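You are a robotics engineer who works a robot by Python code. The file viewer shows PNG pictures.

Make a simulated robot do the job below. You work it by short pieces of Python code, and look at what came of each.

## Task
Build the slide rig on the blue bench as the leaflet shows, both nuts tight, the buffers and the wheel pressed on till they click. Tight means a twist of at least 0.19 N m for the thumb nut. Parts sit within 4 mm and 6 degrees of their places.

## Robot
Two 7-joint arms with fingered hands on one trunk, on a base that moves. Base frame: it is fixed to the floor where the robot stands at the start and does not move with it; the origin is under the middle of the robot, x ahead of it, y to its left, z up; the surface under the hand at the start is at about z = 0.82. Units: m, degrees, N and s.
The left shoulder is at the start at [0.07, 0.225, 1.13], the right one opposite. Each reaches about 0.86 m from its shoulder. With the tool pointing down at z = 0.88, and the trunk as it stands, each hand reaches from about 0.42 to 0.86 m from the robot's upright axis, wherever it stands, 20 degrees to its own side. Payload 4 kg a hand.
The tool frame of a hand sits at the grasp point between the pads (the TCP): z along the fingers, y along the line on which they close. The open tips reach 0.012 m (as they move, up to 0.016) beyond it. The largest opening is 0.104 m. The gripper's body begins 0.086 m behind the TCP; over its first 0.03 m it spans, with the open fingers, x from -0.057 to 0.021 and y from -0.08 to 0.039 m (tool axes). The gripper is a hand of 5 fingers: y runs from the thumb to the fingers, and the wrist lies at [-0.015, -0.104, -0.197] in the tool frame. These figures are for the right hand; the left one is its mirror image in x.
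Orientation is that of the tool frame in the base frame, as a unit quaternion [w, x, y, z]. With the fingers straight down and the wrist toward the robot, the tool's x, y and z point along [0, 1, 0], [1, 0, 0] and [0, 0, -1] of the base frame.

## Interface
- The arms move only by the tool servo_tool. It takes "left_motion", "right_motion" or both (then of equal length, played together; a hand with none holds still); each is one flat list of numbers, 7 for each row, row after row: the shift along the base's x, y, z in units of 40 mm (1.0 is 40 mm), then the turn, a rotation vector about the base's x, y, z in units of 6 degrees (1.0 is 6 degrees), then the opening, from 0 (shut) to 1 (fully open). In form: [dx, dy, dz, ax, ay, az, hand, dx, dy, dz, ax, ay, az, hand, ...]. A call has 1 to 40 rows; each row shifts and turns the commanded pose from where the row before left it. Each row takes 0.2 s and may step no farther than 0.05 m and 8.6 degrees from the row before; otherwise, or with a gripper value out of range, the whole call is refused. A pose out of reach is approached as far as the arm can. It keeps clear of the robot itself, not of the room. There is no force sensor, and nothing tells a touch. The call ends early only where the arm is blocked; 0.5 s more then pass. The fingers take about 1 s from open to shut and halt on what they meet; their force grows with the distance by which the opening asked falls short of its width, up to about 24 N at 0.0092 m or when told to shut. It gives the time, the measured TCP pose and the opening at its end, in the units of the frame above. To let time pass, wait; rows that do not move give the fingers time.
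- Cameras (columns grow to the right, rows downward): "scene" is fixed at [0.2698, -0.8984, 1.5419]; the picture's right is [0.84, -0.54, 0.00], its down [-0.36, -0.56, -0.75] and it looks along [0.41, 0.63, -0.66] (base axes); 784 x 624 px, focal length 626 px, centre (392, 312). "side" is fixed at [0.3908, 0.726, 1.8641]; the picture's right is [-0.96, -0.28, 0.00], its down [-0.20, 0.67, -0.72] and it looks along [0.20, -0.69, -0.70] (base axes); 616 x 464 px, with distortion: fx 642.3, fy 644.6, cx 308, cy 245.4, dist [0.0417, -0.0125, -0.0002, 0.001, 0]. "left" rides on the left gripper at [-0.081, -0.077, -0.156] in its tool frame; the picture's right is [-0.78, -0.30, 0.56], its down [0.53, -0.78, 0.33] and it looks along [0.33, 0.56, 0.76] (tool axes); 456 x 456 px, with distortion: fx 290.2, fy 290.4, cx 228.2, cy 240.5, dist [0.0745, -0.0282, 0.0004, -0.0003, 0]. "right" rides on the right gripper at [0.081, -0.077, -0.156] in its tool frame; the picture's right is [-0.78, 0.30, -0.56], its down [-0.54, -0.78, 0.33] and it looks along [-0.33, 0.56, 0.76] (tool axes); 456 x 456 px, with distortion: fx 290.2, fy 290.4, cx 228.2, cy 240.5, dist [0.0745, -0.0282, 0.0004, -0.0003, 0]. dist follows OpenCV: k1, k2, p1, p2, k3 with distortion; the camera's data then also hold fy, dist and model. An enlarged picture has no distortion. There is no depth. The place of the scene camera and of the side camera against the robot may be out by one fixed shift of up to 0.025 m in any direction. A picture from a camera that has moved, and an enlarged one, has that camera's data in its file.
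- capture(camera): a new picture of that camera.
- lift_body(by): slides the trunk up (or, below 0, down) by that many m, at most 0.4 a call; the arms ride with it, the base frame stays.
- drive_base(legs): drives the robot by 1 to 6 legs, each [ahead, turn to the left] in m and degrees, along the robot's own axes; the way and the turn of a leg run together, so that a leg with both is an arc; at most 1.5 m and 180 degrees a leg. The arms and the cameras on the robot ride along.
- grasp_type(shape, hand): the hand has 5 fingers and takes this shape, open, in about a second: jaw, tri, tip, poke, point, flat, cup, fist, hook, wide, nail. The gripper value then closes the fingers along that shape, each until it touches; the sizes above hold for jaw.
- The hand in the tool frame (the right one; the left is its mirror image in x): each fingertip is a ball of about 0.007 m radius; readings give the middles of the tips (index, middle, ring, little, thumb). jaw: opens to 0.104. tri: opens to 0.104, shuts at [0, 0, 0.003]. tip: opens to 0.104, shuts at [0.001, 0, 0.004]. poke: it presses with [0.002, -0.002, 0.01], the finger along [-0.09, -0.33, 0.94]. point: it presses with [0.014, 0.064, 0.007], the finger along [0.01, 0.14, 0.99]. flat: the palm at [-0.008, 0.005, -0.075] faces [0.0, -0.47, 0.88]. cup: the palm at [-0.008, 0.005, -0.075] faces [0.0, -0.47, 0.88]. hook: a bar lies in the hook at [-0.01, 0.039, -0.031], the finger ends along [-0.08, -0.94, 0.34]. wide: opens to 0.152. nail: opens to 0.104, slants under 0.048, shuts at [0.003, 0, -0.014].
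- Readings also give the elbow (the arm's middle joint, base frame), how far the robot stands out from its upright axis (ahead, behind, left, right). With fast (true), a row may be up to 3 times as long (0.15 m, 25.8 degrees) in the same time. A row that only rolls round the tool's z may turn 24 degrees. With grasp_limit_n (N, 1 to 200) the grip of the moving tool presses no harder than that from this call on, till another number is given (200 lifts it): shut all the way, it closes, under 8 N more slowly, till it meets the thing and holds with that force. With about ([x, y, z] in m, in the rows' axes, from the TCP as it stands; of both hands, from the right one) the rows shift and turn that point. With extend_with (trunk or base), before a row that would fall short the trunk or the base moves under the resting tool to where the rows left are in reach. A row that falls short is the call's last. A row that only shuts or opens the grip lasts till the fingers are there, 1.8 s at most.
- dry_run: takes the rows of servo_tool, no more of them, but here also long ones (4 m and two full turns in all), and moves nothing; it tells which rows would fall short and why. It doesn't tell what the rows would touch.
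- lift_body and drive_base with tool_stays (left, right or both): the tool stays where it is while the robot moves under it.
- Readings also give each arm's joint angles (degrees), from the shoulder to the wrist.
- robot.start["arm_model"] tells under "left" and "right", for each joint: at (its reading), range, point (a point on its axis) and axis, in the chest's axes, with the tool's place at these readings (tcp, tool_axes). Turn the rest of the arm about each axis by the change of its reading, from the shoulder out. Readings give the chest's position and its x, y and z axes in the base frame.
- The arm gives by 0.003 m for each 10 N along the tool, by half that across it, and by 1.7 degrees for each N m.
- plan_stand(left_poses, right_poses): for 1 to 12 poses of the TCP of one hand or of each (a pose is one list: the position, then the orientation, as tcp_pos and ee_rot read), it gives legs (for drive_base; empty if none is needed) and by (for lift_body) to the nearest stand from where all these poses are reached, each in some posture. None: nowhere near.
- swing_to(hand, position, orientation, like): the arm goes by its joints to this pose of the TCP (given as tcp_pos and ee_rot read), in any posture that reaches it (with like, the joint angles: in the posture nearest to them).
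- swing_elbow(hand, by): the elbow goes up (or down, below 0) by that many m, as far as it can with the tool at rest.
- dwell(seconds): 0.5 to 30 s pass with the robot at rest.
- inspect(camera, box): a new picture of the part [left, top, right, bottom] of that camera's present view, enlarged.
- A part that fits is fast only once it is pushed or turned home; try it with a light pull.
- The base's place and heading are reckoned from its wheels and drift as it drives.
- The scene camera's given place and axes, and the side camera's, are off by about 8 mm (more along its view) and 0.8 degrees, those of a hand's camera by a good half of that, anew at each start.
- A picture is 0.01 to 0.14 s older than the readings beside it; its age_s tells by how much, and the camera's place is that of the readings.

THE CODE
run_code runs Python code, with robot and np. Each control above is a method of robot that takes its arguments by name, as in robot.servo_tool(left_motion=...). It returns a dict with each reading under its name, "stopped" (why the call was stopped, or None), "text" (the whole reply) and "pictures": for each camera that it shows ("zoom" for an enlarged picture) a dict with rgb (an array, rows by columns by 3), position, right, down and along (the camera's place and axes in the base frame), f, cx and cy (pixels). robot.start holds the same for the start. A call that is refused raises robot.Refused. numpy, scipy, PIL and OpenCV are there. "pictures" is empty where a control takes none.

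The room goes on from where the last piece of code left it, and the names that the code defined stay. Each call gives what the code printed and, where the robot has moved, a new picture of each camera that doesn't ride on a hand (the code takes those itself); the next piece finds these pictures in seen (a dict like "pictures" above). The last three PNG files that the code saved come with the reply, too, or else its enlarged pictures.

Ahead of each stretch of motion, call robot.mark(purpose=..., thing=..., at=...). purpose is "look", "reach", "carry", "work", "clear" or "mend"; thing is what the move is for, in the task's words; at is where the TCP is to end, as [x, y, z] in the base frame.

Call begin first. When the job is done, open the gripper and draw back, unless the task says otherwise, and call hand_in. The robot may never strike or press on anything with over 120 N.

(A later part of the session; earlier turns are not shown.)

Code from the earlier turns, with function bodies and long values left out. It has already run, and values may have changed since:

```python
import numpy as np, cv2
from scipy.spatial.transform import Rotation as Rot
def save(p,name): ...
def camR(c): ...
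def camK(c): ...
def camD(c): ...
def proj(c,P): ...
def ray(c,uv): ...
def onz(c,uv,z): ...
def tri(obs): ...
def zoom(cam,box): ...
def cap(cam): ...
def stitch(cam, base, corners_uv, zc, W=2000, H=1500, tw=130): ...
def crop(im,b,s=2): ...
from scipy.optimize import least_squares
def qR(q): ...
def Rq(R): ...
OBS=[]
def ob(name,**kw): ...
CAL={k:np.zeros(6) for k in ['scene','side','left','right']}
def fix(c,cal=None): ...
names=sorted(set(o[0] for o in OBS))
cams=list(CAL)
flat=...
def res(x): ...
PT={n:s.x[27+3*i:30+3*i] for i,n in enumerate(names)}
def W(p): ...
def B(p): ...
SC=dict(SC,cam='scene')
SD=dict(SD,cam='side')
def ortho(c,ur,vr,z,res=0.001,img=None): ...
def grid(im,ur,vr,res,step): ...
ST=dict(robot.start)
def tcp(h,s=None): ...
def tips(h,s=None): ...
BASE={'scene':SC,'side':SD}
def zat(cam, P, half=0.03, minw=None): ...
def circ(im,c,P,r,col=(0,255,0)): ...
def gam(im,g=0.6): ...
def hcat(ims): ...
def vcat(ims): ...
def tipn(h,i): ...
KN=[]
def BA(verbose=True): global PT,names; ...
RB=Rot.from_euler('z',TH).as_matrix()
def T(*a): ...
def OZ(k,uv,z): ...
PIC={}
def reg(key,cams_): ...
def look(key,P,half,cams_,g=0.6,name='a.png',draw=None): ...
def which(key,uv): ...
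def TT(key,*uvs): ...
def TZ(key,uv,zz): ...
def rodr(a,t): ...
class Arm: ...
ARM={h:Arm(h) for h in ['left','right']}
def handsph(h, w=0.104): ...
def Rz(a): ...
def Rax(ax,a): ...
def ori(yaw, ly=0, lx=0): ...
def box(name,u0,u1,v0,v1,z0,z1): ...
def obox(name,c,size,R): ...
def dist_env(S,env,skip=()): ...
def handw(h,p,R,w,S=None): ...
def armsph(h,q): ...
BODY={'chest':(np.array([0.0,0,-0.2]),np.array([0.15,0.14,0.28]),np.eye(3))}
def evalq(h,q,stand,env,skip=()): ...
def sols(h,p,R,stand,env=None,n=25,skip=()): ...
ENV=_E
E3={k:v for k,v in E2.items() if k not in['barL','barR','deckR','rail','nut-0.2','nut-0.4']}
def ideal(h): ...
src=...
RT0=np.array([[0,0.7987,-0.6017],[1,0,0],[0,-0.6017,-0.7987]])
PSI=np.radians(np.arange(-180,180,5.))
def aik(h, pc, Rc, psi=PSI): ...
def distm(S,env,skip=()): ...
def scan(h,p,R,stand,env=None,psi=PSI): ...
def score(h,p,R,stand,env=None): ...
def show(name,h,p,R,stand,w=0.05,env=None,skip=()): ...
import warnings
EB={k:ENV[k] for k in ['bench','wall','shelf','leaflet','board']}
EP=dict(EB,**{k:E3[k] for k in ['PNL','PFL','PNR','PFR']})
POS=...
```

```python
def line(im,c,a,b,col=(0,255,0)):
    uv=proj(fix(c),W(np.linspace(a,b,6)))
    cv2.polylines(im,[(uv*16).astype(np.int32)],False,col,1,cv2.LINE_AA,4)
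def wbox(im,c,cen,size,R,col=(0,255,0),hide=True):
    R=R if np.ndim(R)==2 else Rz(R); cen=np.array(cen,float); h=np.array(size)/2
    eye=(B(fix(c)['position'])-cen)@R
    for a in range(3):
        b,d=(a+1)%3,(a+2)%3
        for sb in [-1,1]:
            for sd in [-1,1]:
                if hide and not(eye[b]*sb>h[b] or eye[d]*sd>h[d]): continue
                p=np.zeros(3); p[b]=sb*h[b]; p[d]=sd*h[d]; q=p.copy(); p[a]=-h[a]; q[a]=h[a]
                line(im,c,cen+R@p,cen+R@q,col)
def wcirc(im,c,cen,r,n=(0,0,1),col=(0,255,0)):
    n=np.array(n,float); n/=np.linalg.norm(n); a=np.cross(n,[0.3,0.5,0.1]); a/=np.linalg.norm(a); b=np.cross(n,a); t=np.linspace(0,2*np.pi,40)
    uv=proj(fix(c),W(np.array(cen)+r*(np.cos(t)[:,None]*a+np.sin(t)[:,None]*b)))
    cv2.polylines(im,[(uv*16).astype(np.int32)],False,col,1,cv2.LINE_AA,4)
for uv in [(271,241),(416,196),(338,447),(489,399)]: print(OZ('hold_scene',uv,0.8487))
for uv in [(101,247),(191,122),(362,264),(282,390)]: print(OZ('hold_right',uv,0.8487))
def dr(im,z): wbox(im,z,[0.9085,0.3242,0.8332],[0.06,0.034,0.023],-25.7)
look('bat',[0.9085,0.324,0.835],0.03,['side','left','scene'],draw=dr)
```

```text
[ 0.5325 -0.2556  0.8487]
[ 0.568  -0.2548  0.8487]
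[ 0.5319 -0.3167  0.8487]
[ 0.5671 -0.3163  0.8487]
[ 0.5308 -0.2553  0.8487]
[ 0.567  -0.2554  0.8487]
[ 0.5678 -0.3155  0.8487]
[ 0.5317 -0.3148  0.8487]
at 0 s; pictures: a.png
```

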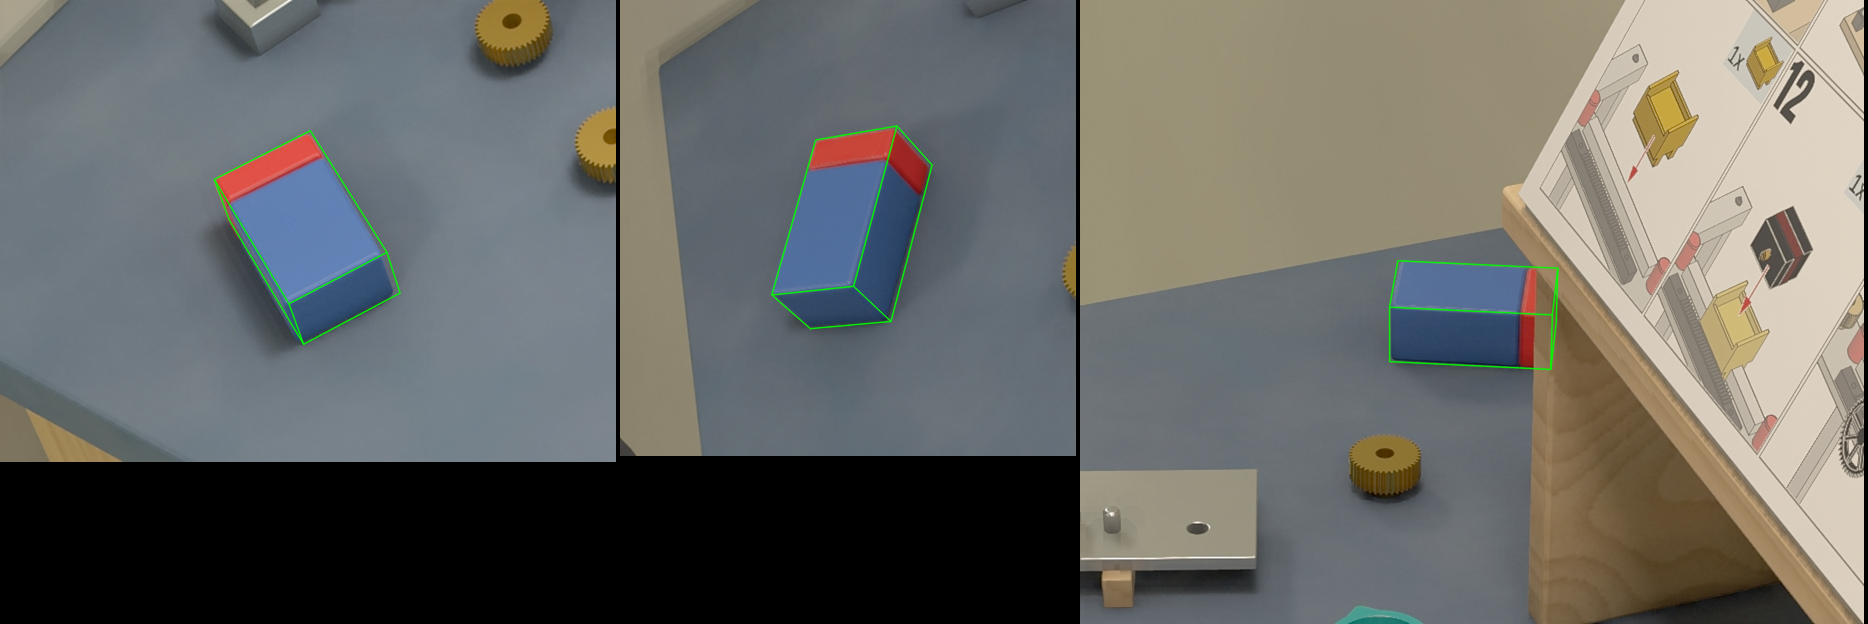

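```python
src=r'''
from scipy.spatial.transform import Slerp
OFF=np.zeros(4)   # true world = Rz(OFF[3]) @ reported + OFF[:3]
def upd(r):
    for k,v in r.items():
        if k not in('pictures',): ST[k]=v
    if r.get('stopped'): print('STOPPED:',r['stopped'])
    LOG.append({k:v for k,v in ST.items() if k not in('pictures','text','arm_model')})
    return r
def r2b(p,R=None):
    M=RB.T@Rz(OFF[3]); p=M@np.array(p)+RB.T@OFF[:3]
    return p if R is None else (p,M@R)
def b2r(p,R=None):
    M=RB.T@Rz(OFF[3]); p=M.T@(np.array(p)-RB.T@OFF[:3])
    return p if R is None else (p,M.T@R)
def pose(h,s=None): return r2b(*tcp(h,s))
def stand():
    p,R=r2b(ST['chest position'],np.array(ST['chest axes']).T)
    return (p[0],p[1],np.degrees(np.arctan2(R[1,0],R[0,0])),p[2])
def ang(Ra,Rb): return np.degrees(Rot.from_matrix(Ra@Rb.T).magnitude())
def rv(Ra,Rb): return np.degrees(Rot.from_matrix(Ra@Rb.T).as_rotvec())
def rep(h):
    p,R=pose(h); pc,Rc=r2b(*CMD[h])
    print(h,'t=%.1f'%ST['time'],'tcp',p,'err mm',((p-pc)*1000).round(1),'deg',rv(R,Rc).round(2),'w %.4f'%ST[h+'_grip_width'],'q',ST[h+'_joint angles'],'el',r2b(ST[h+'_elbow']).round(3))
def traj(h,wps,v=0.036,wv=7.5,blend=0.4,ease=True,start=None):
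    # wps: (p,R,opening m or None[,speed per row]); rounded corners
    p0,R0=r2b(*CMD[h]) if start is None else start[:2]
    P=[np.array(p0)];Rs=[R0];G=[GR[h] if start is None else start[2]];V=[]
    for w in wps:
        P.append(P[-1] if w[0] is None else np.array(w[0],float)); Rs.append(Rs[-1] if w[1] is None else w[1]); G.append(G[-1] if len(w)<3 or w[2] is None else w[2]); V.append(w[3] if len(w)>3 else v)
    T=[0]
    for i in range(len(wps)): T.append(T[-1]+max(np.linalg.norm(P[i+1]-P[i])/V[i],ang(Rs[i+1],Rs[i])/(wv*min(1,max(V[i]/0.02,0.3))),0.3))
    T=np.array(T); P=np.array(P); sl=Slerp(T,Rot.from_matrix(Rs))
    sm=1.2 if blend else 0.0
    n=int(np.ceil(T[-1]+2*sm)); out=[]
    for t in np.linspace(-sm,T[-1]+sm,n+1)[1:]:
        ts=np.clip(t+np.linspace(-sm,sm,9),0,T[-1]); wt=np.hanning(11)[1:-1]; wt/=wt.sum()
        out.append((np.array([np.interp(ts,T,P[:,k])@wt for k in range(3)]),sl(ts).mean(wt).as_matrix(),float(np.interp(ts,T,G)@wt)))
    return out
def rows(h,tr):
    p,R=CMD[h]; out=[]
    for pb,Rb,g in tr:
        pn,Rn=b2r(pb,Rb); out+=list((pn-p)/0.04)+list(Rot.from_matrix(Rn@R.T).as_rotvec()/np.radians(6))+[float(np.clip(g/WMAX[h],0,1))]; p,R=pn,Rn
    return [float(x) for x in out]
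def simq(h,tr,q=None,st=None):
    st=stand() if st is None else st; c=np.array([st[0],st[1],st[3]]); Rs=Rz(st[2])
    q=np.radians(ST[h+'_joint angles']) if q is None else q; Q=[];OK=[]
    for p,R,g in tr:
        q,ok=ARM[h].ik(Rs.T@(p-c),Rs.T@R,q); Q.append(q); OK.append(ok)
    return Q,OK
def check(h,tr,skip=(),held=None,dry=True,q=None,st=None,other=True,S=None):
    st=stand() if st is None else st
    Q,OK=simq(h,tr,q,st); dh=[];da=[];dl=[];do=[];ms=[];db=[]
    oh='left' if h=='right' else 'right'; c=np.array([st[0],st[1],st[3]]); Rs=Rz(st[2])
    SA=armsph(oh,np.radians(ST[oh+'_joint angles'])); SO=np.r_[handw(oh,*pose(oh),ST[oh+'_grip_width']),np.c_[c+SA[:,:3]@Rs.T,SA[:,3]]]
    for i,((p,R,g),qq) in enumerate(zip(tr,Q)):
        Hs=handw(h,p,R,max(g,0.005),S); d=dist_env(Hs,ENV,skip); dh.append((round(d[0]*1000),i,d[1],int(d[2])))
        e=evalq(h,qq,st,ENV,skip); da.append((round(e[2]*1000),i,e[3])); ms.append((round(e[0]),i)); db.append((round(e[1]*1000),i))
        SA=armsph(h,qq); A=np.r_[Hs,np.c_[c+SA[:,:3]@Rs.T,SA[:,3]]]
        if held is not None:
            Hd=np.c_[p+held[:,:3]@R.T,held[:,3]]; d=dist_env(Hd,ENV,skip); dl.append((round(d[0]*1000),i,d[1])); A=np.r_[A,Hd]
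        do.append((round(1000*(np.linalg.norm(A[:,None,:3]-SO[None,:,:3],axis=2)-A[:,None,3]-SO[None,:,3]).min()),i))
    print(h,len(tr),'rows; ik',all(OK),'hand',min(dh),'arm',min(da),'held',min(dl) if dl else None,'other',min(do),'lim',min(ms),'body',min(db),'qend',np.degrees(Q[-1]).round())
    if dry:
        t=tr if len(tr)<=40 else [tr[int(round(i))] for i in np.linspace(0,len(tr)-1,40)]
        print('  dry:',robot.dry_run(**{h+'_motion':rows(h,t)})['text'].split('\n')[0])
    return Q
def run(left=None,right=None,**kw):
    trs={h:list(t) for h,t in [('left',left),('right',right)] if t}
    n=max(len(t) for t in trs.values())
    for t in trs.values(): t+= [t[-1]]*(n-len(t))
    for i in range(0,n,40):
        r=robot.servo_tool(**{h+'_motion':rows(h,t[i:i+40]) for h,t in trs.items()},**kw); upd(r)
        for h,t in trs.items():
            e=t[i:i+40][-1]; CMD[h]=b2r(e[0],e[1]); GR[h]=e[2]
        if r['stopped']:
            print(r['text'][:600]); break
    for h in trs: rep(h)
    return r
def go(h,wps,v=0.036,blend=0.4,**kw): return run(**{h:traj(h,wps,v=v,blend=blend)},**kw)
def grip(h,w,n=1,**kw):
    p,R=r2b(*CMD[h]); return run(**{h:[(p,R,w)]*n},**kw)
def mark(purpose,thing,at): robot.mark(purpose=purpose,thing=thing,at=[float(x) for x in b2r(at)])
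def sync(h=None):
    for k in ([h] if h else ['left','right']): CMD[k]=tcp(k)
'''
open('mot.py','w').write(src); exec(src)
LOG=[]; CMD={}; sync(); GR={'left':0.104,'right':0.104}; WMAX={'left':0.104,'right':0.104}
print(stand())
mark('reach','battery',[0.9085,0.324,0.842])
r=upd(robot.lift_body(by=0.08)); print(r['text'])
r=upd(robot.drive_base(legs=[[0.0,-26.2],[0.206,0]])); print(r['text']); print(stand())
```

```text
(np.float64(0.0006228711047033039), np.float64(-0.000990975068770999), np.float64(12.168048502946839), np.float64(1.1297))
time: 1.5
left_tcp_pos: [0.5883, 0.1015, 1.161]
left_ee_rot: [0.0, 0.707, 0.707, 0.0]
left_grip_width: 0.1036
left_shape: jaw
left_fingertips: [[-0.0055, 0.0584, 0.0029], [0.0111, 0.0586, 0.0043], [0.0285, 0.0601, 0.0004], [0.044, 0.0572, -0.0185], [0.0, -0.0591, 0.0024]]
left_joint angles: [73.9, 16.6, -38.6, 97.5, 37.6, -115.1, 44.0]
left_elbow: [0.3807, 0.3108, 1.1355]
right_tcp_pos: [0.4707, -0.2975, 1.219]
right_ee_rot: [0.0, 0.707, 0.707, -0.001]
right_grip_width: 0.1035
right_shape: jaw
right_fingertips: [[0.0056, 0.0575, 0.0032], [-0.0106, 0.0597, 0.004], [-0.0278, 0.0585, -0.0001], [-0.0433, 0.0571, -0.019], [0.0003, -0.0581, 0.0026]]
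right_joint angles: [-5.9, 126.1, 26.9, 116.3, 105.9, -60.3, 43.4]
right_elbow: [0.1053, -0.4883, 1.4073]
trunk travel left (down, up): [-0.705, 0.235]
robot x, y, heading: [-0.0039, -0.0016, -0.2]
stands out: [0.664, 0.27, 0.381, 0.568]
chest position: [0.0001, -0.0015, 1.2103]
chest axes: [[1.0, 0.0, -0.0006], [0.0, 1.0, 0.0002], [0.0006, -0.0002, 1.0]]
time: 5.1
left_tcp_pos: [0.7532, -0.2634, 1.1614]
left_ee_rot: [-0.001, 0.85, 0.526, 0.001]
left_grip_width: 0.104
left_shape: jaw
left_fingertips: [[-0.0055, 0.0584, 0.0029], [0.0111, 0.0586, 0.0043], [0.0285, 0.0601, 0.0004], [0.044, 0.0572, -0.0185], [0.0, -0.0591, 0.0024]]
left_joint angles: [73.9, 16.5, -38.5, 97.5, 37.6, -115.2, 44.1]
left_elbow: [0.6648, 0.011, 1.1334]
right_tcp_pos: [0.4713, -0.5684, 1.2203]
right_ee_rot: [0.001, 0.851, 0.525, 0.0]
right_grip_width: 0.104
right_shape: jaw
right_fingertips: [[0.0056, 0.0575, 0.0032], [-0.0106, 0.0597, 0.004], [-0.0278, 0.0585, -0.0001], [-0.0433, 0.0571, -0.019], [0.0003, -0.0581, 0.0026]]
right_joint angles: [-5.9, 126.1, 27.0, 116.2, 106.0, -60.4, 43.3]
right_elbow: [0.0652, -0.5801, 1.4095]
trunk travel left (down, up): [-0.704, 0.236]
robot x, y, heading: [0.1834, -0.0921, -26.6]
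stands out: [0.662, 0.27, 0.381, 0.568]
chest position: [0.1821, -0.0926, 1.208]
chest axes: [[0.8949, -0.4462, 0.0007], [0.4462, 0.8949, 0.0], [-0.0007, 0.0003, 1.0]]
(np.float64(0.19752706676635634), np.float64(-0.05213662718933219), np.float64(-14.33294212444599), np.float64(1.208))
at 5 s; pictures: scene, side
```

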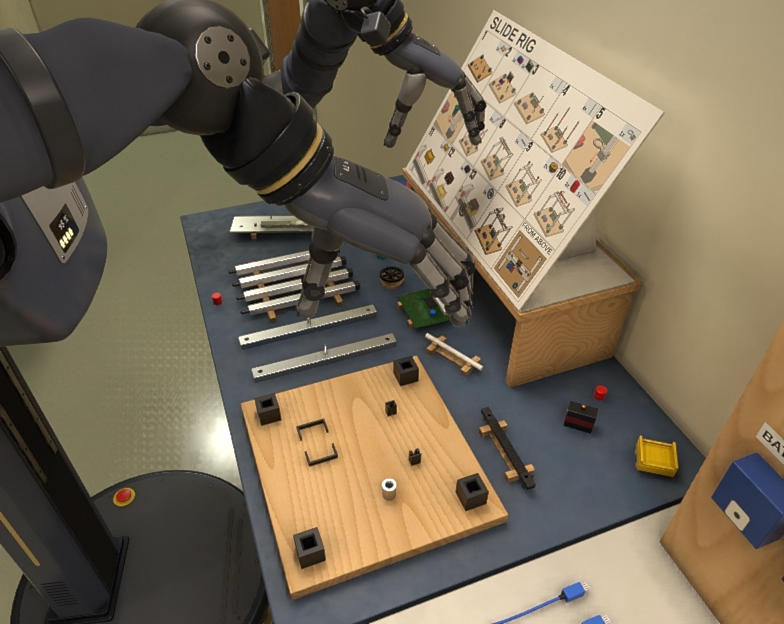

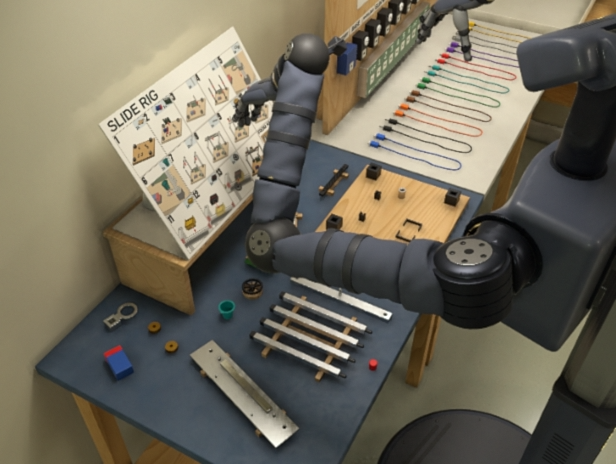

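```python
_fix=fix
def fix(c,cal=None):
    d=_fix(c,cal)
    if c['cam'] in('left','right') and 'off' in c:
        o=c['off']; M=Rz(o[3]); d['position']=M@d['position']+o[:3]
        for k in('right','down','along'): d[k]=M@d[k]
    return d
OFFS=[np.zeros(4),OFF]
_zat=zat
def zat(cam,P,half=0.03):
    if cam in BASE: c=BASE[cam]
    else: c=dict(cap(cam),cam=cam,off=OFF)
    h,w=c['rgb'].shape[:2]
    cf=fix(c); uv=proj(cf,P)[0]; d=np.dot(np.array(P)-cf['position'],cf['along'])
    hh=max(half*c['f']/abs(d),h/12.); hw=hh*w/h
    hh=min(hh,h/2); hw=min(hw,w/2)
    u0=np.clip(uv[0]-hw,0,w-2*hw); v0=np.clip(uv[1]-hh,0,h-2*hh)
    z=zoom(cam,[round(u0),round(v0),min(w,round(u0+2*hw)),min(h,round(v0+2*hh))]); z['cam']=cam
    if cam not in BASE: z['off']=OFF; z['cmd']=CMD[cam]
    z['st']={k:v for k,v in ST.items() if k not in('pictures','text','arm_model')}
    return z
sync()
for h in ARM:
    c=cap(h); p,R=tcp(h); print(h,R.T@(c['position']-p), np.array(ST['chest position'])+np.array(ST['chest axes']).T@ARM[h].fk(np.radians(ST[h+'_joint angles']))[0]-p)
def multi(key,specs,name='a.png',g=0.6,draw=None):
    ims=[];L=[];x=0
    for cam,P,half in specs:
        z=zat(cam,W(P),half); im=gam(z['rgb'],g)
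        if draw: draw(im,z)
        ims.append(im); L.append((z,x)); x+=im.shape[1]+4
    PIC[key]=L; save(hcat(ims),name)
def drp(im,z):
    for n,P in PT.items():
        uv=proj(fix(z),P)[0]
        if 0<uv[0]<im.shape[1] and 0<uv[1]<im.shape[0]: cv2.putText(im,n,(int(uv[0])+8,int(uv[1])-8),0,0.4,(255,255,0),1)
multi('c1',[('right',[0.48,-0.19,0.84],0.06),('right',[0.73,-0.19,0.84],0.07),('right',[0.78,-0.07,0.84],0.08),('right',[0.48,-0.46,0.84],0.06)],'a.png',draw=drp)
multi('c2',[('left',[0.8,0.08,0.84],0.08),('left',[0.8,0.23,0.84],0.08),('left',[0.78,-0.07,0.84],0.08),('left',[0.56,0.29,0.84],0.07)],'b.png',draw=drp)
```

```text
left [-0.0804 -0.0797 -0.157 ] [-0.0009 -0.0007 -0.0005]
right [ 0.0803 -0.0778 -0.1551] [-0.0011 -0.0008 -0.0015]
at 5 s; pictures: a.png, b.png
```

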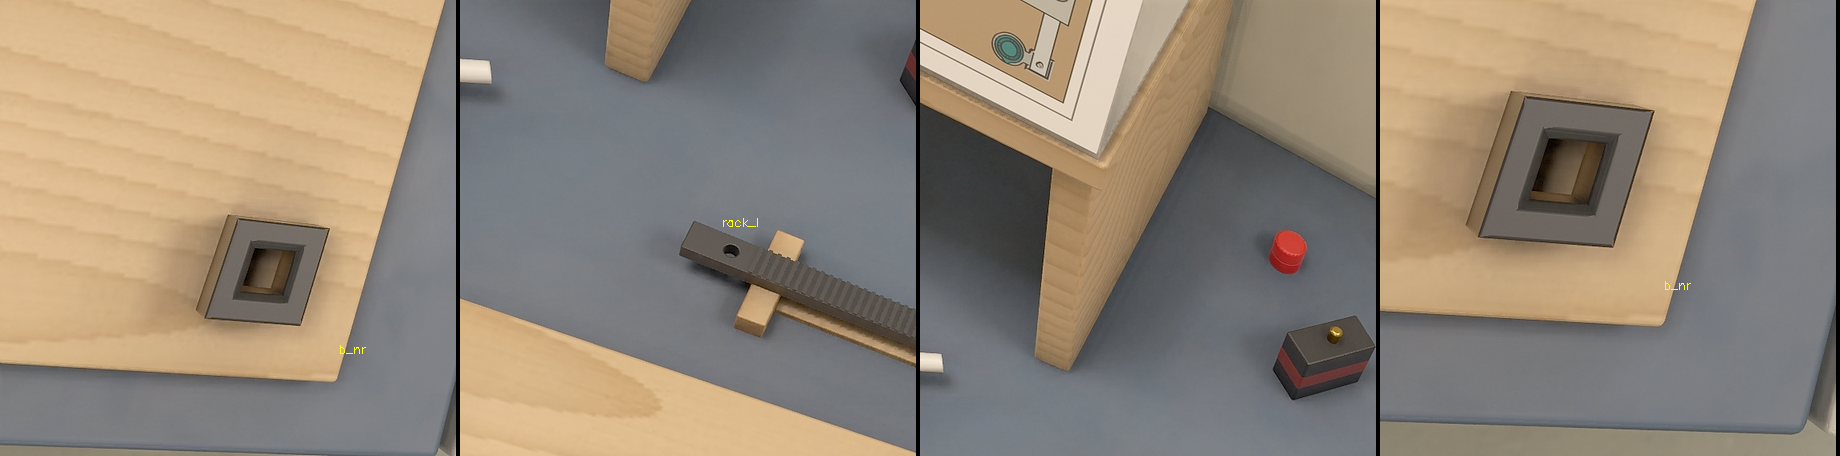

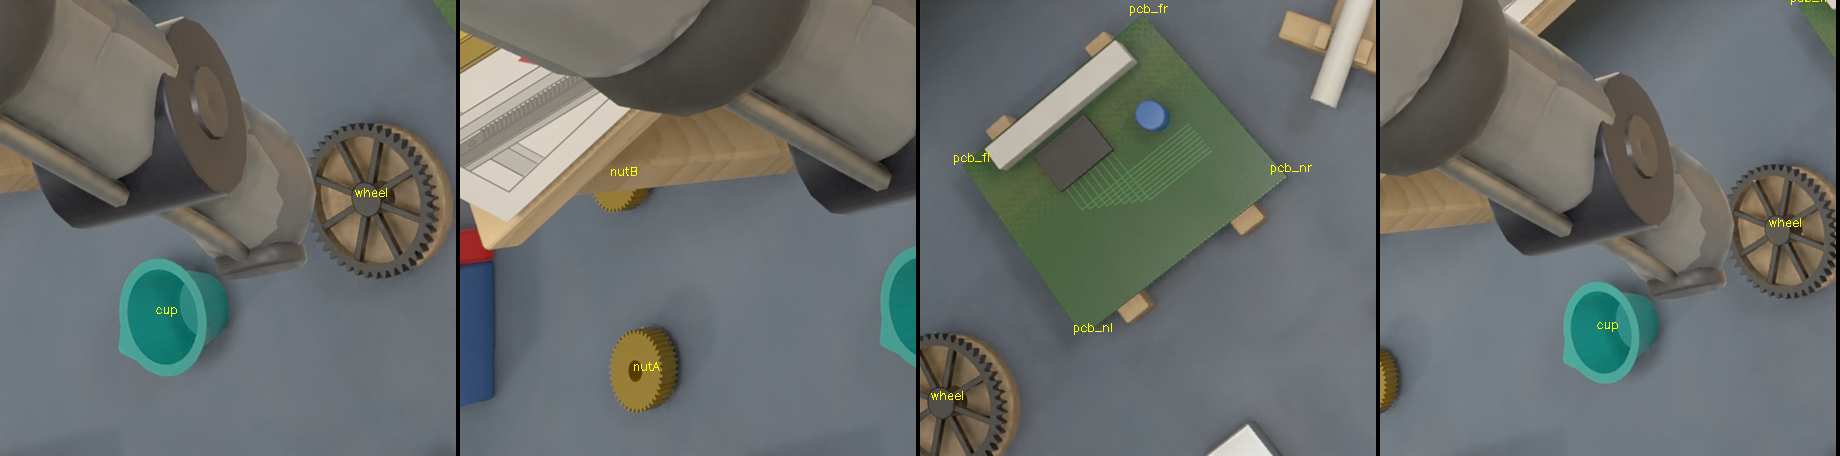

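```python
def obp(name,key,*uvs):
    for uv in uvs:
        z,u=which(key,uv); OBS.append((name,z,u))
obp('b_nr','c1',(337,381),(1664,326)); obp('rack_l','c1',(731,251))
obp('shaft','c1',(1336,331)); obp('shaft','motor',(404,269))
for n,a,b,c in [('NR_fl',(1525,98),(254,449),(499,153)),('NR_fr',(1653,111),(269,499),(511,129)),('NR_nr',(1613,246),(208,519),(551,142)),('NR_nl',(1480,237),(195,468),(540,165))]:
    obp(n,'c1',a); ob(n,s4=b,d3=c)
flat.append(['NR_fl','NR_fr','NR_nr','NR_nl'])
for n,uv in [('wheel',(368,200)),('cup',(164,317)),('nutA',(635,371)),('pcb_fr',(1147,20)),('pcb_nr',(1286,178)),('pcb_nl',(1083,333)),('pcb_fl',(961,165))]: obp(n,'c2',uv)
from scipy.sparse import lil_matrix
def BA(free_cal=True):
    global PT,names
    names=sorted(set(o[0] for o in OBS))
    P0={n:PT[n] if n in PT else tri([(fix(c),uv) for m,c,uv in OBS if m==n])[0] for n in names}
    pics={id(c):c for _,c,_ in OBS}; pics.update({id(k[1]):k[1] for k in KN})
    grp=lambda c:(c['cam'],tuple(np.round(c['position'],4)))
    groups=sorted(set(grp(c) for c in pics.values() if c['cam'] in ARM)); no=len(OFFS)-1
    oi={k:(next(i for i,o in enumerate(OFFS) if o is c['off']) if 'off' in c else 0) for k,c in pics.items()}
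    R0={k:camR(c) for k,c in pics.items()}
    nrm=lambda c,uv: cv2.undistortPoints(np.array(uv,float).reshape(-1,1,2),camK(c),camD(c)).ravel()
    NO=[nrm(c,uv) for _,c,uv in OBS]; NK=[nrm(k[1],k[2]) for k in KN]
    i1=27; i2=i1+3*no; i3=i2+6*len(groups)
    def res(x):
        cal={k:x[6*i:6*i+6] for i,k in enumerate(cams)}; Rc={k:Rot.from_rotvec(cal[k][3:]).as_matrix() for k in cams}
        sh=x[24:27]; P={n:x[i3+3*i:i3+3*i+3] for i,n in enumerate(names)}
        of=[np.zeros(3)]+[x[i1+3*i:i1+3*i+3] for i in range(no)]; F={}
        for k,c in pics.items():
            R=R0[k]; p=c['position']+R.T@cal[c['cam']][:3]; R=Rc[c['cam']]@R
            if c['cam'] in ARM:
                g=x[i2+6*groups.index(grp(c)):][:6]; o=of[oi[k]]; M=rodr([0,0,1],o[2])
                p=M@(p+g[:3])+[o[0],o[1],0]; R=R@(np.eye(3)+np.array([[0,-g[5],g[4]],[g[5],0,-g[3]],[-g[4],g[3],0]]))@M.T
            F[k]=(p,R)
        r=[]
        for (n,c,uv),m in zip(OBS,NO):
            p,R=F[id(c)]; q=R@(P[n]-p); r+=list((q[:2]/q[2]-m)*c['f']/0.9)
        for (pk,c,uv,sg),m in zip(KN,NK):
            p,R=F[id(c)]; q=R@(pk-p); r+=list((q[:2]-m*q[2])/sg)
        for k in ['left','right']: r+=list(cal[k][:3]/0.003)+list(cal[k][3:]/np.radians(0.3))
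        for k,c in [('scene',SC),('side',SD)]: r+=list((camR(c).T@cal[k][:3]-sh)/0.006)+list(cal[k][3:]/np.radians(0.5))
        r+=list(sh/0.012)
        g=x[i2:i3].reshape(-1,6); r+=list((g[:,:3]/0.0006).ravel())+list((g[:,3:]/np.radians(0.07)).ravel())
        for o in of[1:]: r+=list(o/[0.02,0.02,0.03])
        for f in flat:
            zz=np.array([P[n][2] for n in f]); r+=list((zz-zz.mean())/0.0002)
        return np.array(r)
    x0=np.r_[np.concatenate([CAL[k] for k in cams]),np.zeros(3),np.concatenate([[o[0],o[1],np.radians(o[3])] for o in OFFS[1:]]),np.zeros(6*len(groups)),np.concatenate([P0[n] for n in names])]
    s=least_squares(res,x0,x_scale=0.01,loss='soft_l1',f_scale=2,max_nfev=25)
    for i,k in enumerate(cams): CAL[k]=s.x[6*i:6*i+6]; print(k,CAL[k][:3]*1000,np.degrees(CAL[k][3:]))
    for i in range(no): o=s.x[i1+3*i:][:3]; OFFS[i+1][:]=[o[0],o[1],0,np.degrees(o[2])]; print('off',OFFS[i+1])
    rr=s.fun[:2*len(OBS)].reshape(-1,2); print('rms',rr.std(),[(OBS[i][0],OBS[i][1]['cam'],rr[i].round(1)) for i in np.argsort(-np.linalg.norm(rr,axis=1))[:3]]); print('known',s.fun[2*len(OBS):2*len(OBS)+2*len(KN)].round(1))
    print('grp',(s.x[i2:i3].reshape(-1,6)[:,:3]*1000).round(1).tolist())
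    old=PT; PT={n:s.x[i3+3*i:i3+3*i+3] for i,n in enumerate(names)}
    print({n:((B(PT[n])-B(REF[n]))*1000).round(1).tolist() for n in ['b_nl','b_fr','nutB','pcb_nl']})
REF=dict(PT); CAL0={k:v.copy() for k,v in CAL.items()}
BA(); print(stand())
```

```text
scene [ -1.2112 -10.7814  -1.7859] [ 0.0358 -0.4056  0.0457]
side [ -5.0608  -9.6242 -11.7981] [ 0.1696 -0.1079 -0.0064]
left [-0.6379  0.2617  2.3233] [-0.3772  0.0671  0.1056]
right [-0.0927  4.4898  4.4599] [0.4456 0.0606 0.6478]
off [0.0019 0.0004 0.     0.5018]
rms 0.7273707688431233 [('NR_nr', 'scene', array([3. , 1.4])), ('pcb_fr', 'left', array([-1.8, -2.5])), ('pcb_nl', 'right', array([ 2.3, -0.3]))]
known [-2.2  0.3 -0.3  0.2  1.  -0.8 -0.   0.1  0.2  0.4  1.7 -0.1 -1.7 -0.3  0.3  0.1  1.  -0.2  0.4  0.6 -0.4 -0.8 -0.2 -0.2 -0.3 -0.4  0.   0.1  0.5 -0.4]
grp [[-0.3, -0.1, -0.1], [0.4, -0.0, 0.1], [0.3, 0.0, 0.0], [-0.4, 0.0, -0.2]]
{'b_nl': [0.3, 0.2, 1.0], 'b_fr': [-0.6, 0.9, 1.0], 'nutB': [-0.8, -0.7, 1.2], 'pcb_nl': [0.2, -0.3, 1.0]}
(np.float64(0.19970674858680001), np.float64(-0.049611575412913625), np.float64(-13.831153691280832), np.float64(1.208))
at 5 s; pictures: none, as the robot has not moved
```

```python
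ZB=0.8407; Z0=0.8227
for k,(c,h_,R) in ENV.items(): c[2]+=0.001
# commanded pose: fuse the readings of the pose, the hand camera and the joints
CAMOFF={'left':np.array([-0.081,-0.077,-0.156]),'right':np.array([0.081,-0.077,-0.156])}
def fused(h):
    p,R=tcp(h); c=cap(h); pf,Rf,_,_=ARM[h].fk(np.radians(ST[h+'_joint angles'])); Cx=np.array(ST['chest axes']).T
    return np.array([p,c['position']-R@CAMOFF[h],np.array(ST['chest position'])+Cx@pf]),R
for h in ARM:
    e,R=fused(h); print(e); CMD[h]=(e.mean(0),R)
Rb=ori(-25.7); pb=np.array([0.908,0.3236,Z0+0.0205])
tr=traj('left',[([0.76,0.2,1.07],ori(-20),0.095),([0.89,0.325,0.95],Rb,0.08),(pb+[0,0,0.045],Rb,0.08,0.02)])
Q=check('left',tr)
```

```text
[[ 0.7532 -0.2634  1.1614]
 [ 0.7511 -0.2616  1.1624]
 [ 0.7523 -0.2641  1.1609]]
[[ 0.4713 -0.5684  1.2203]
 [ 0.4702 -0.5687  1.2194]
 [ 0.4702 -0.5692  1.2188]]
left 21 rows; ik True hand (35, 20, 'battery', 17) arm (164, 20, 'deck') held None other (213, 0) lim (1, 0) body (147, 0) qend [ 34.  52. -11.  64.  65. -66. -28.]
  dry: every row is in reach
at 5 s; pictures: scene, side
```

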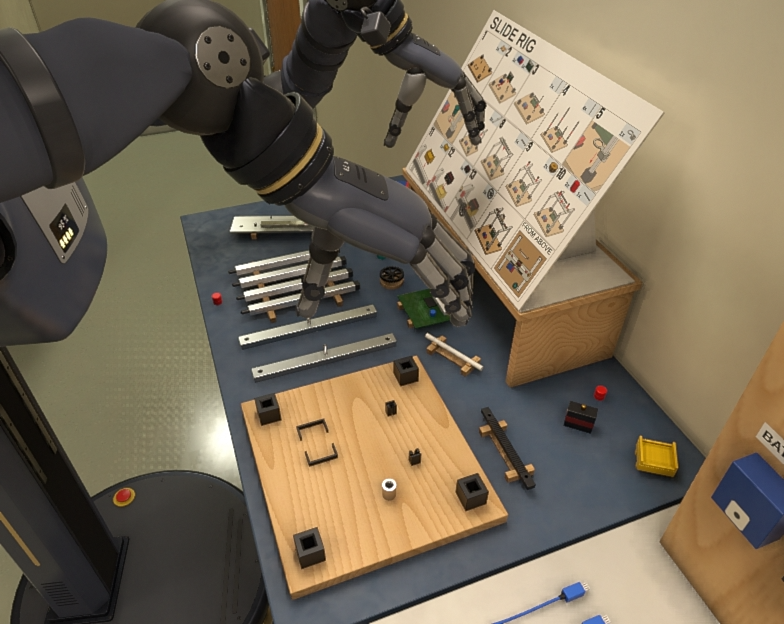

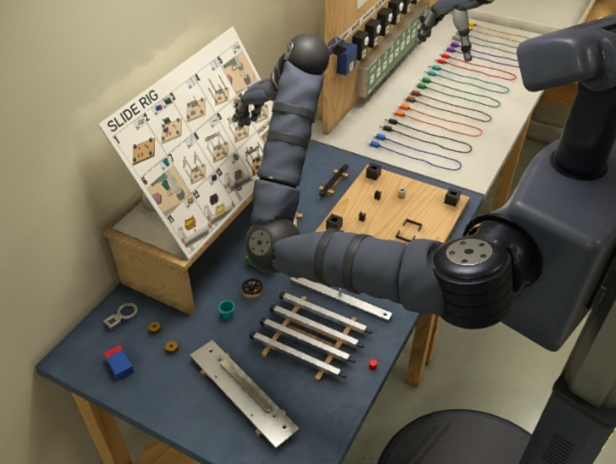

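```python
mark('reach','battery',pb)
run(left=tr)
def err(h):
    e,R=fused(h); d=(e-CMD[h][0])*1000; print(h,'reading-cmd (bench axes)',B(d).round(1).tolist(),'mean',B(d.mean(0)).round(1))
err('left'); print(stand())
def dr(im,z):
    wbox(im,z,[0.908,0.3236,Z0+0.012],[0.06,0.034,0.024],-25.7); circ(im,z,W([r2b(t) for t in tips('left')]),0.007,(255,255,0))
multi('b1',[('left',pb,0.06),('side',pb+[0,0,0.02],0.06),('left',[0.87,0.24,0.83],0.05)],draw=dr)
```

```text
left t=9.7 tcp [0.91   0.3241 0.8891] err mm [2.  0.5 0.9] deg [-0.16  0.02  0.07] w 0.0801 q [42.1, 61.5, -36.0, 64.3, 81.3, -54.7, -23.6] el [0.51  0.401 1.098]
left reading-cmd (bench axes) [[2.0, 0.5, 0.9], [0.8, 0.1, 1.1], [1.5, 0.8, -0.1]] mean [1.4 0.5 0.6]
(np.float64(0.20100458968921617), np.float64(-0.04808986306398588), np.float64(-13.836281167128984), np.float64(1.2096))
at 10 s; pictures: scene, side, a.png
```

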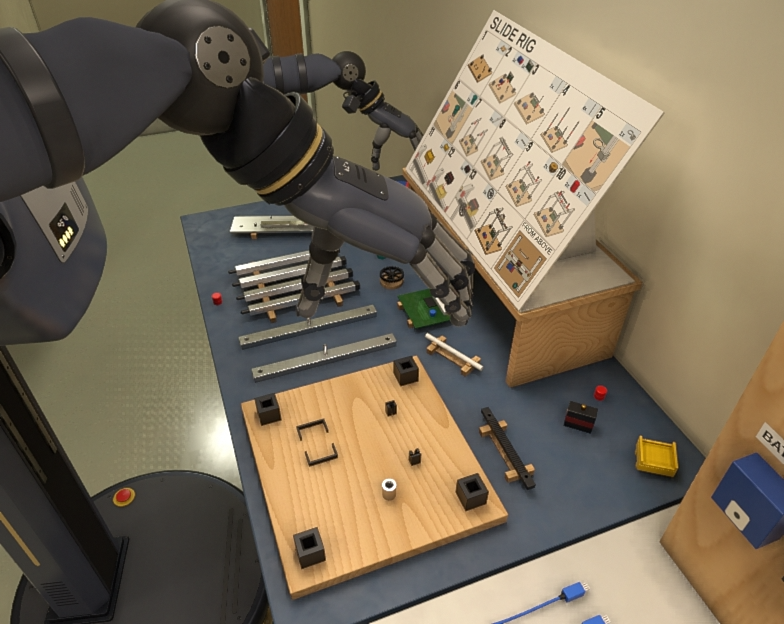

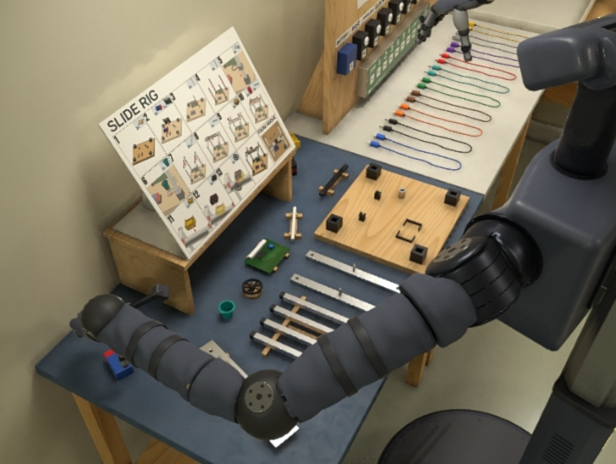

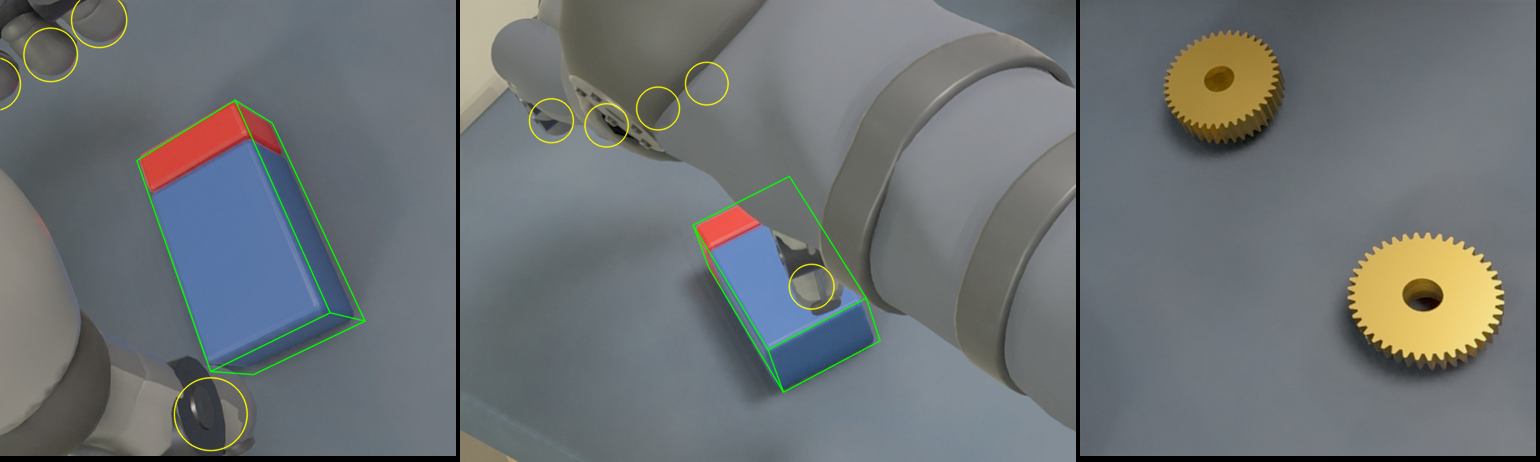

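```python
NB={'left':1,'right':1}
def trim(h,quiet=False):
    e,R=fused(h); d=e.mean(0)-CMD[h][0]; NB[h]=min(NB[h]+1,5); dr_=Rot.from_matrix(R@CMD[h][1].T).as_rotvec()
    if not quiet: print(h,'reading-cmd',B(d*1000).round(1),np.degrees(B(dr_)).round(2))
    CMD[h]=(CMD[h][0]+d/NB[h],Rot.from_rotvec(dr_/NB[h]).as_matrix()@CMD[h][1])
trim('left')
obp('nutB','b1',(1219,78)); obp('nutA','b1',(1422,295))
c=np.array([TZ('b1',uv,0.846) for uv in [(139,161),(236,102),(322,308),(210,368)]]); print(c,c.mean(0))
d=(c[0]+c[1]-c[2]-c[3]); yaw=np.degrees(np.arctan2(d[1],d[0])); print(yaw)
pb=np.r_[(c.mean(0)[:2]+pb[:2])/2,pb[2]]; Rb=ori((yaw-25.7)/2)
go('left',[(pb+[0,0,0.02],Rb,0.074,0.015),(pb,Rb,0.074,0.008)])
grip('left',0.045,grasp_limit_n=15)
print(ST['left_fingertips'])
mark('carry','battery',[0.55,-0.286,0.861])
go('left',[(pb+[0,0,0.04],Rb,None,0.015)])
print(ST['left_fingertips'])
multi('b2',[('left',pb+[0,0,0.03],0.05),('scene',pb+[0,0,0.03],0.05)])
```

```text
left reading-cmd [1.4 0.5 0.6] [-0.16  0.02  0.07]
[[0.942  0.3257 0.846 ]
 [0.9273 0.2956 0.846 ]
 [0.8758 0.3219 0.846 ]
 [0.8891 0.3517 0.846 ]] [0.9086 0.3237 0.846 ]
-26.588653915438726
left t=11.3 tcp [0.9082 0.3234 0.8438] err mm [-0.1 -0.3  0.6] deg [-0.23  0.11  0.15] w 0.0745 q [39.3, 58.2, -35.8, 59.5, 82.1, -50.8, -28.5] el [0.512 0.391 1.076]
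left t=12.6 tcp [0.9085 0.3232 0.8438] err mm [ 0.2 -0.4  0.6] deg [-0.32  0.04  0.15] w 0.0532 q [39.3, 58.2, -35.8, 59.5, 82.1, -50.8, -28.5] el [0.512 0.387 1.08 ]
[[-0.0059, 0.0336, 0.0034], [0.0107, 0.0353, 0.0044], [0.0272, 0.028, -0.0002], [0.0431, 0.0296, -0.012], [0.0, -0.034, 0.003]]
left t=14.0 tcp [0.9082 0.325  0.8839] err mm [-0.1  1.3  0.7] deg [-0.16  0.02  0.15] w 0.0530 q [41.4, 60.9, -35.1, 63.6, 81.3, -54.7, -24.9] el [0.511 0.399 1.095]
[[-0.0059, 0.0336, 0.0034], [0.0107, 0.0353, 0.0044], [0.0272, 0.028, -0.0002], [0.0431, 0.0296, -0.012], [0.0, -0.034, 0.003]]
at 14 s; pictures: scene, side, a.png
```

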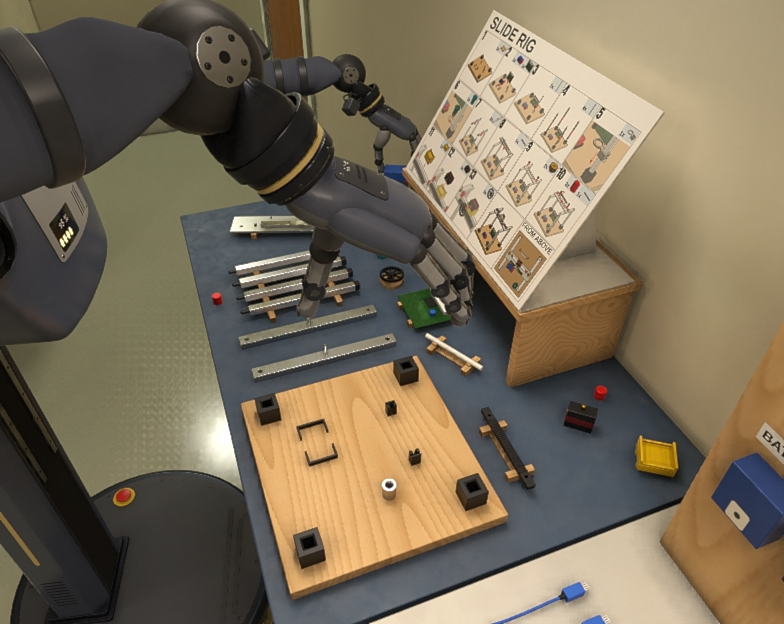

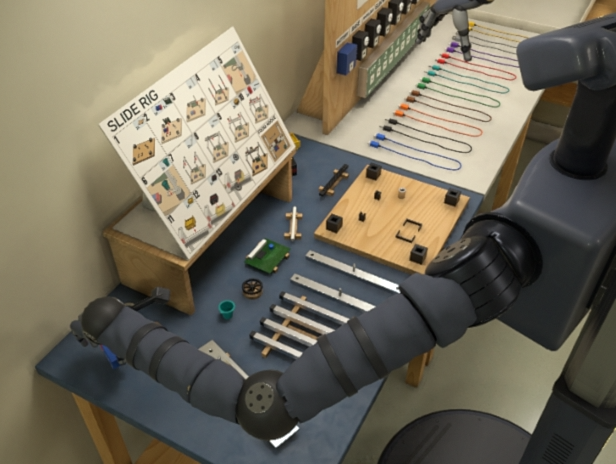

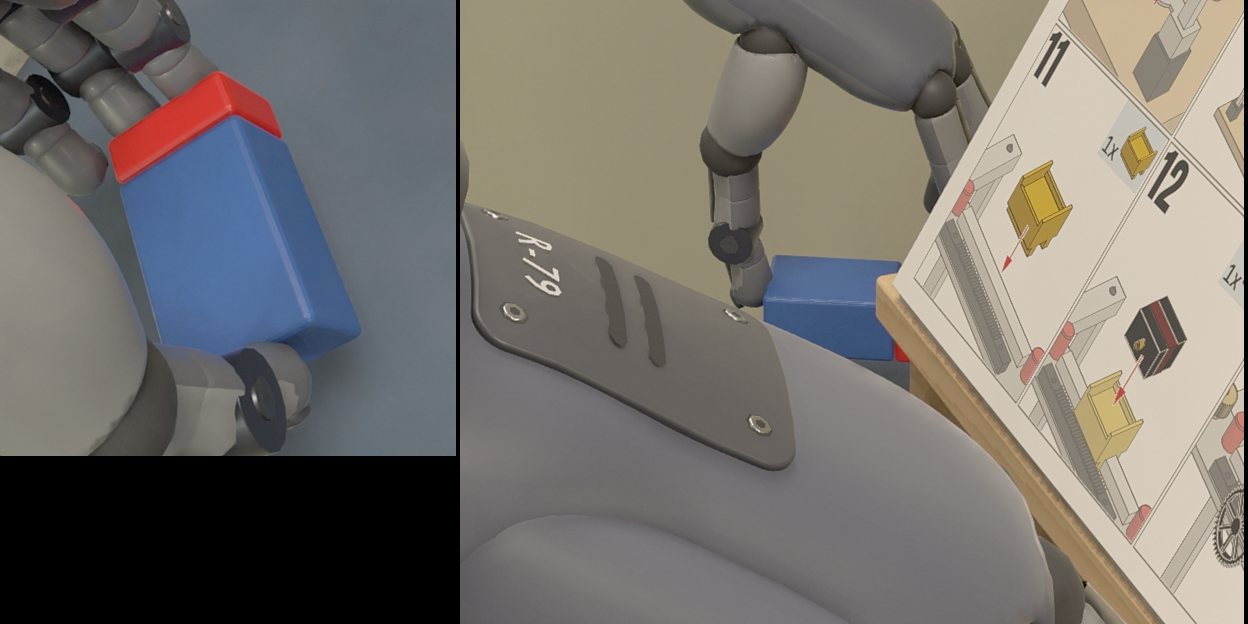

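```python
ENV.pop('battery')
def boxs(c,size,r=0.004,R=np.eye(3)):
    ax=[np.linspace(-s/2+r,s/2-r,max(1,int(np.ceil((s-2*r)/0.012))+1)) if s>2*r else np.array([0.]) for s in size]
    P=np.array(np.meshgrid(*ax)).reshape(3,-1).T@R.T+c
    return np.c_[P,np.full(len(P),r)]
held=boxs([0,0,0.0085],[0.034,0.06,0.024])
ph=np.array([0.5497,-0.2855,ZB+0.0205]); Rh=ori(-90)
tr=traj('left',[([0.84,0.29,0.94],ori(-35)),([0.62,-0.1,0.95],ori(-80)),([0.552,-0.28,0.925],Rh),(ph+[0,0,0.016],Rh,None,0.012)])
Q=check('left',tr,held=held,dry=False)
run(left=tr); trim('left')
def holder(im,z):
    wbox(im,z,[0.5497,-0.2855,ZB+0.0087],[0.0355,0.0612,0.0001],0,(255,255,0),False)
def dr(im,z):
    holder(im,z); p,R=r2b(*CMD['left']); wbox(im,z,p+R@[0,0,0.0085],[0.034,0.059,0.024],R)
multi('b3',[('scene',ph,0.035),('side',ph,0.035),('left',ph,0.05)],draw=dr)
```

```text
left 27 rows; ik True hand (11, 7, 'shelf', 30) arm (102, 25, 'post1') held (7, 26, 'holder') other (225, 21) lim (19, 14) body (86, 25) qend [ 47.   7. -70. 102.  47. -71.   4.]
left t=19.7 tcp [ 0.5511 -0.2862  0.877 ] err mm [ 1.4 -0.7 -0.2] deg [ 0.22  0.14 -0.3 ] w 0.0528 q [47.3, 7.6, -69.5, 101.7, 47.3, -70.9, 3.2] el [0.57  0.117 0.992]
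left reading-cmd [ 0.7 -0.3 -0.5] [ 0.22  0.14 -0.3 ]
at 20 s; pictures: scene, side, a.png
```

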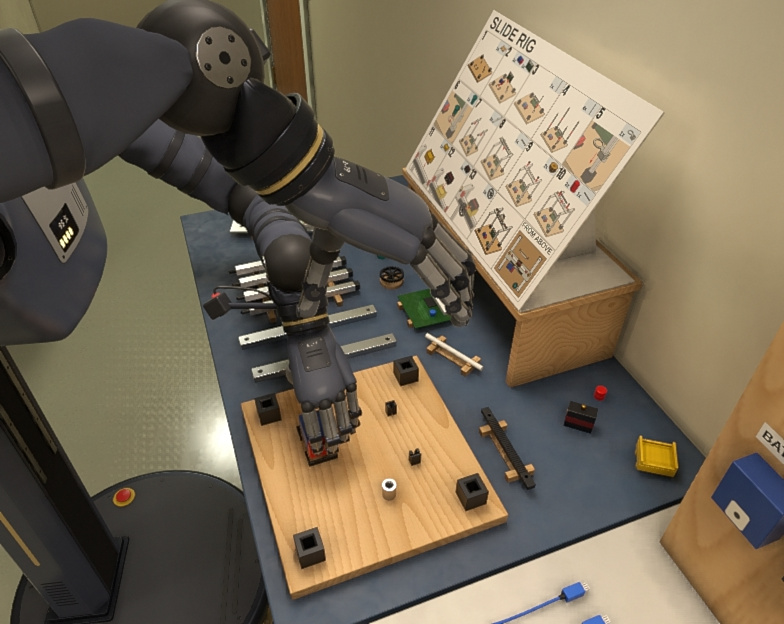

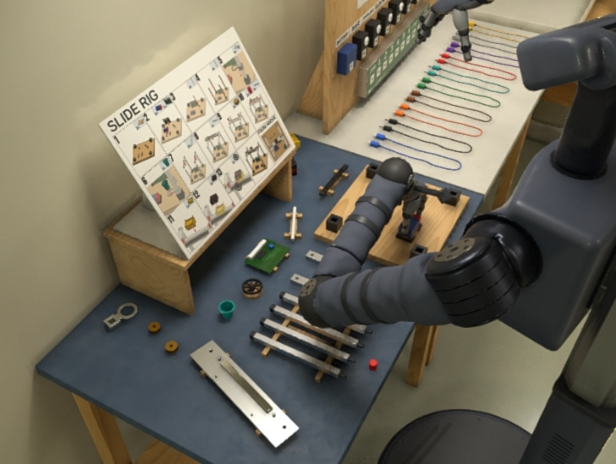

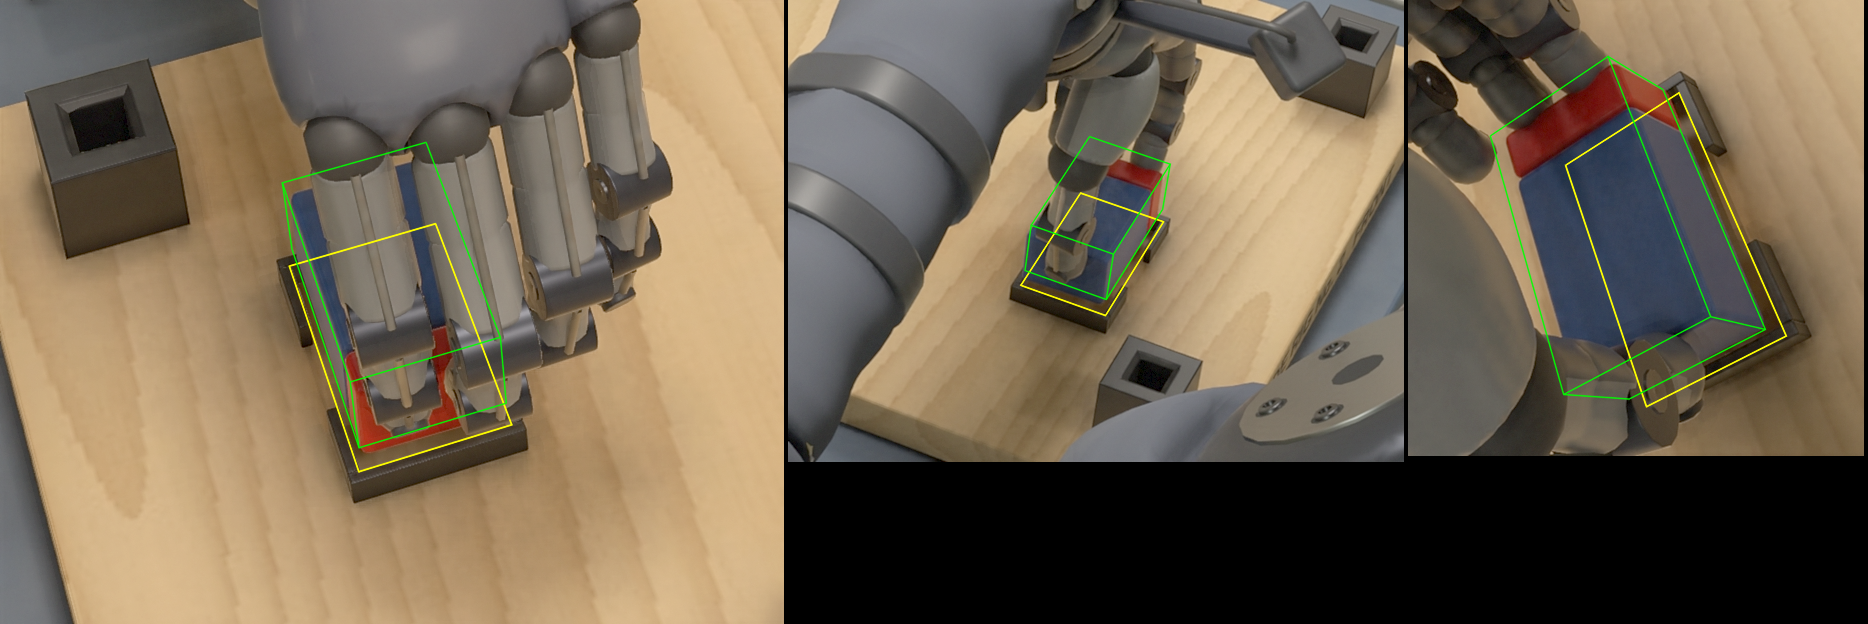

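```python
def sub(z,b,s):
    d=dict(z); d['rgb']=cv2.resize(z['rgb'][b[1]:b[3],b[0]:b[2]],None,fx=s,fy=s,interpolation=cv2.INTER_CUBIC)
    d['f']=z['f']*s; d['cx']=(z['cx']-b[0]+0.5)*s-0.5; d['cy']=(z['cy']-b[1]+0.5)*s-0.5; return d
def tight(key,specs,name='a.png',g=0.55,draw=None,N=500):
    ims=[];L=[];x=0
    for cam,P,half in specs:
        z=zat(cam,W(P),half); cf=fix(z); uv=proj(cf,W(P))[0]; d=np.dot(W(P)-cf['position'],cf['along']); H_,W_=z['rgb'].shape[:2]
        r=int(min(half*z['f']/d,H_//2,W_//2)); u0=int(np.clip(uv[0]-r,0,W_-2*r)); v0=int(np.clip(uv[1]-r,0,H_-2*r))
        z=sub(z,[u0,v0,u0+2*r,v0+2*r],N/(2*r)); im=gam(z['rgb'],g)
        if draw: draw(im,z)
        ims.append(im); L.append((z,x)); x+=im.shape[1]+4
    PIC[key]=L; save(hcat(ims),name)
def redraw(key,draw=None,name='a.png',g=0.55):
    ims=[]
    for z,x in PIC[key]:
        im=gam(z['rgb'],g)
        if draw: draw(im,z)
        ims.append(im)
    save(hcat(ims),name)
tight('b4',[('scene',ph,0.04),('side',ph,0.04),('left',ph,0.048)],N=600)
```

```text
at 20 s; pictures: a.png
```

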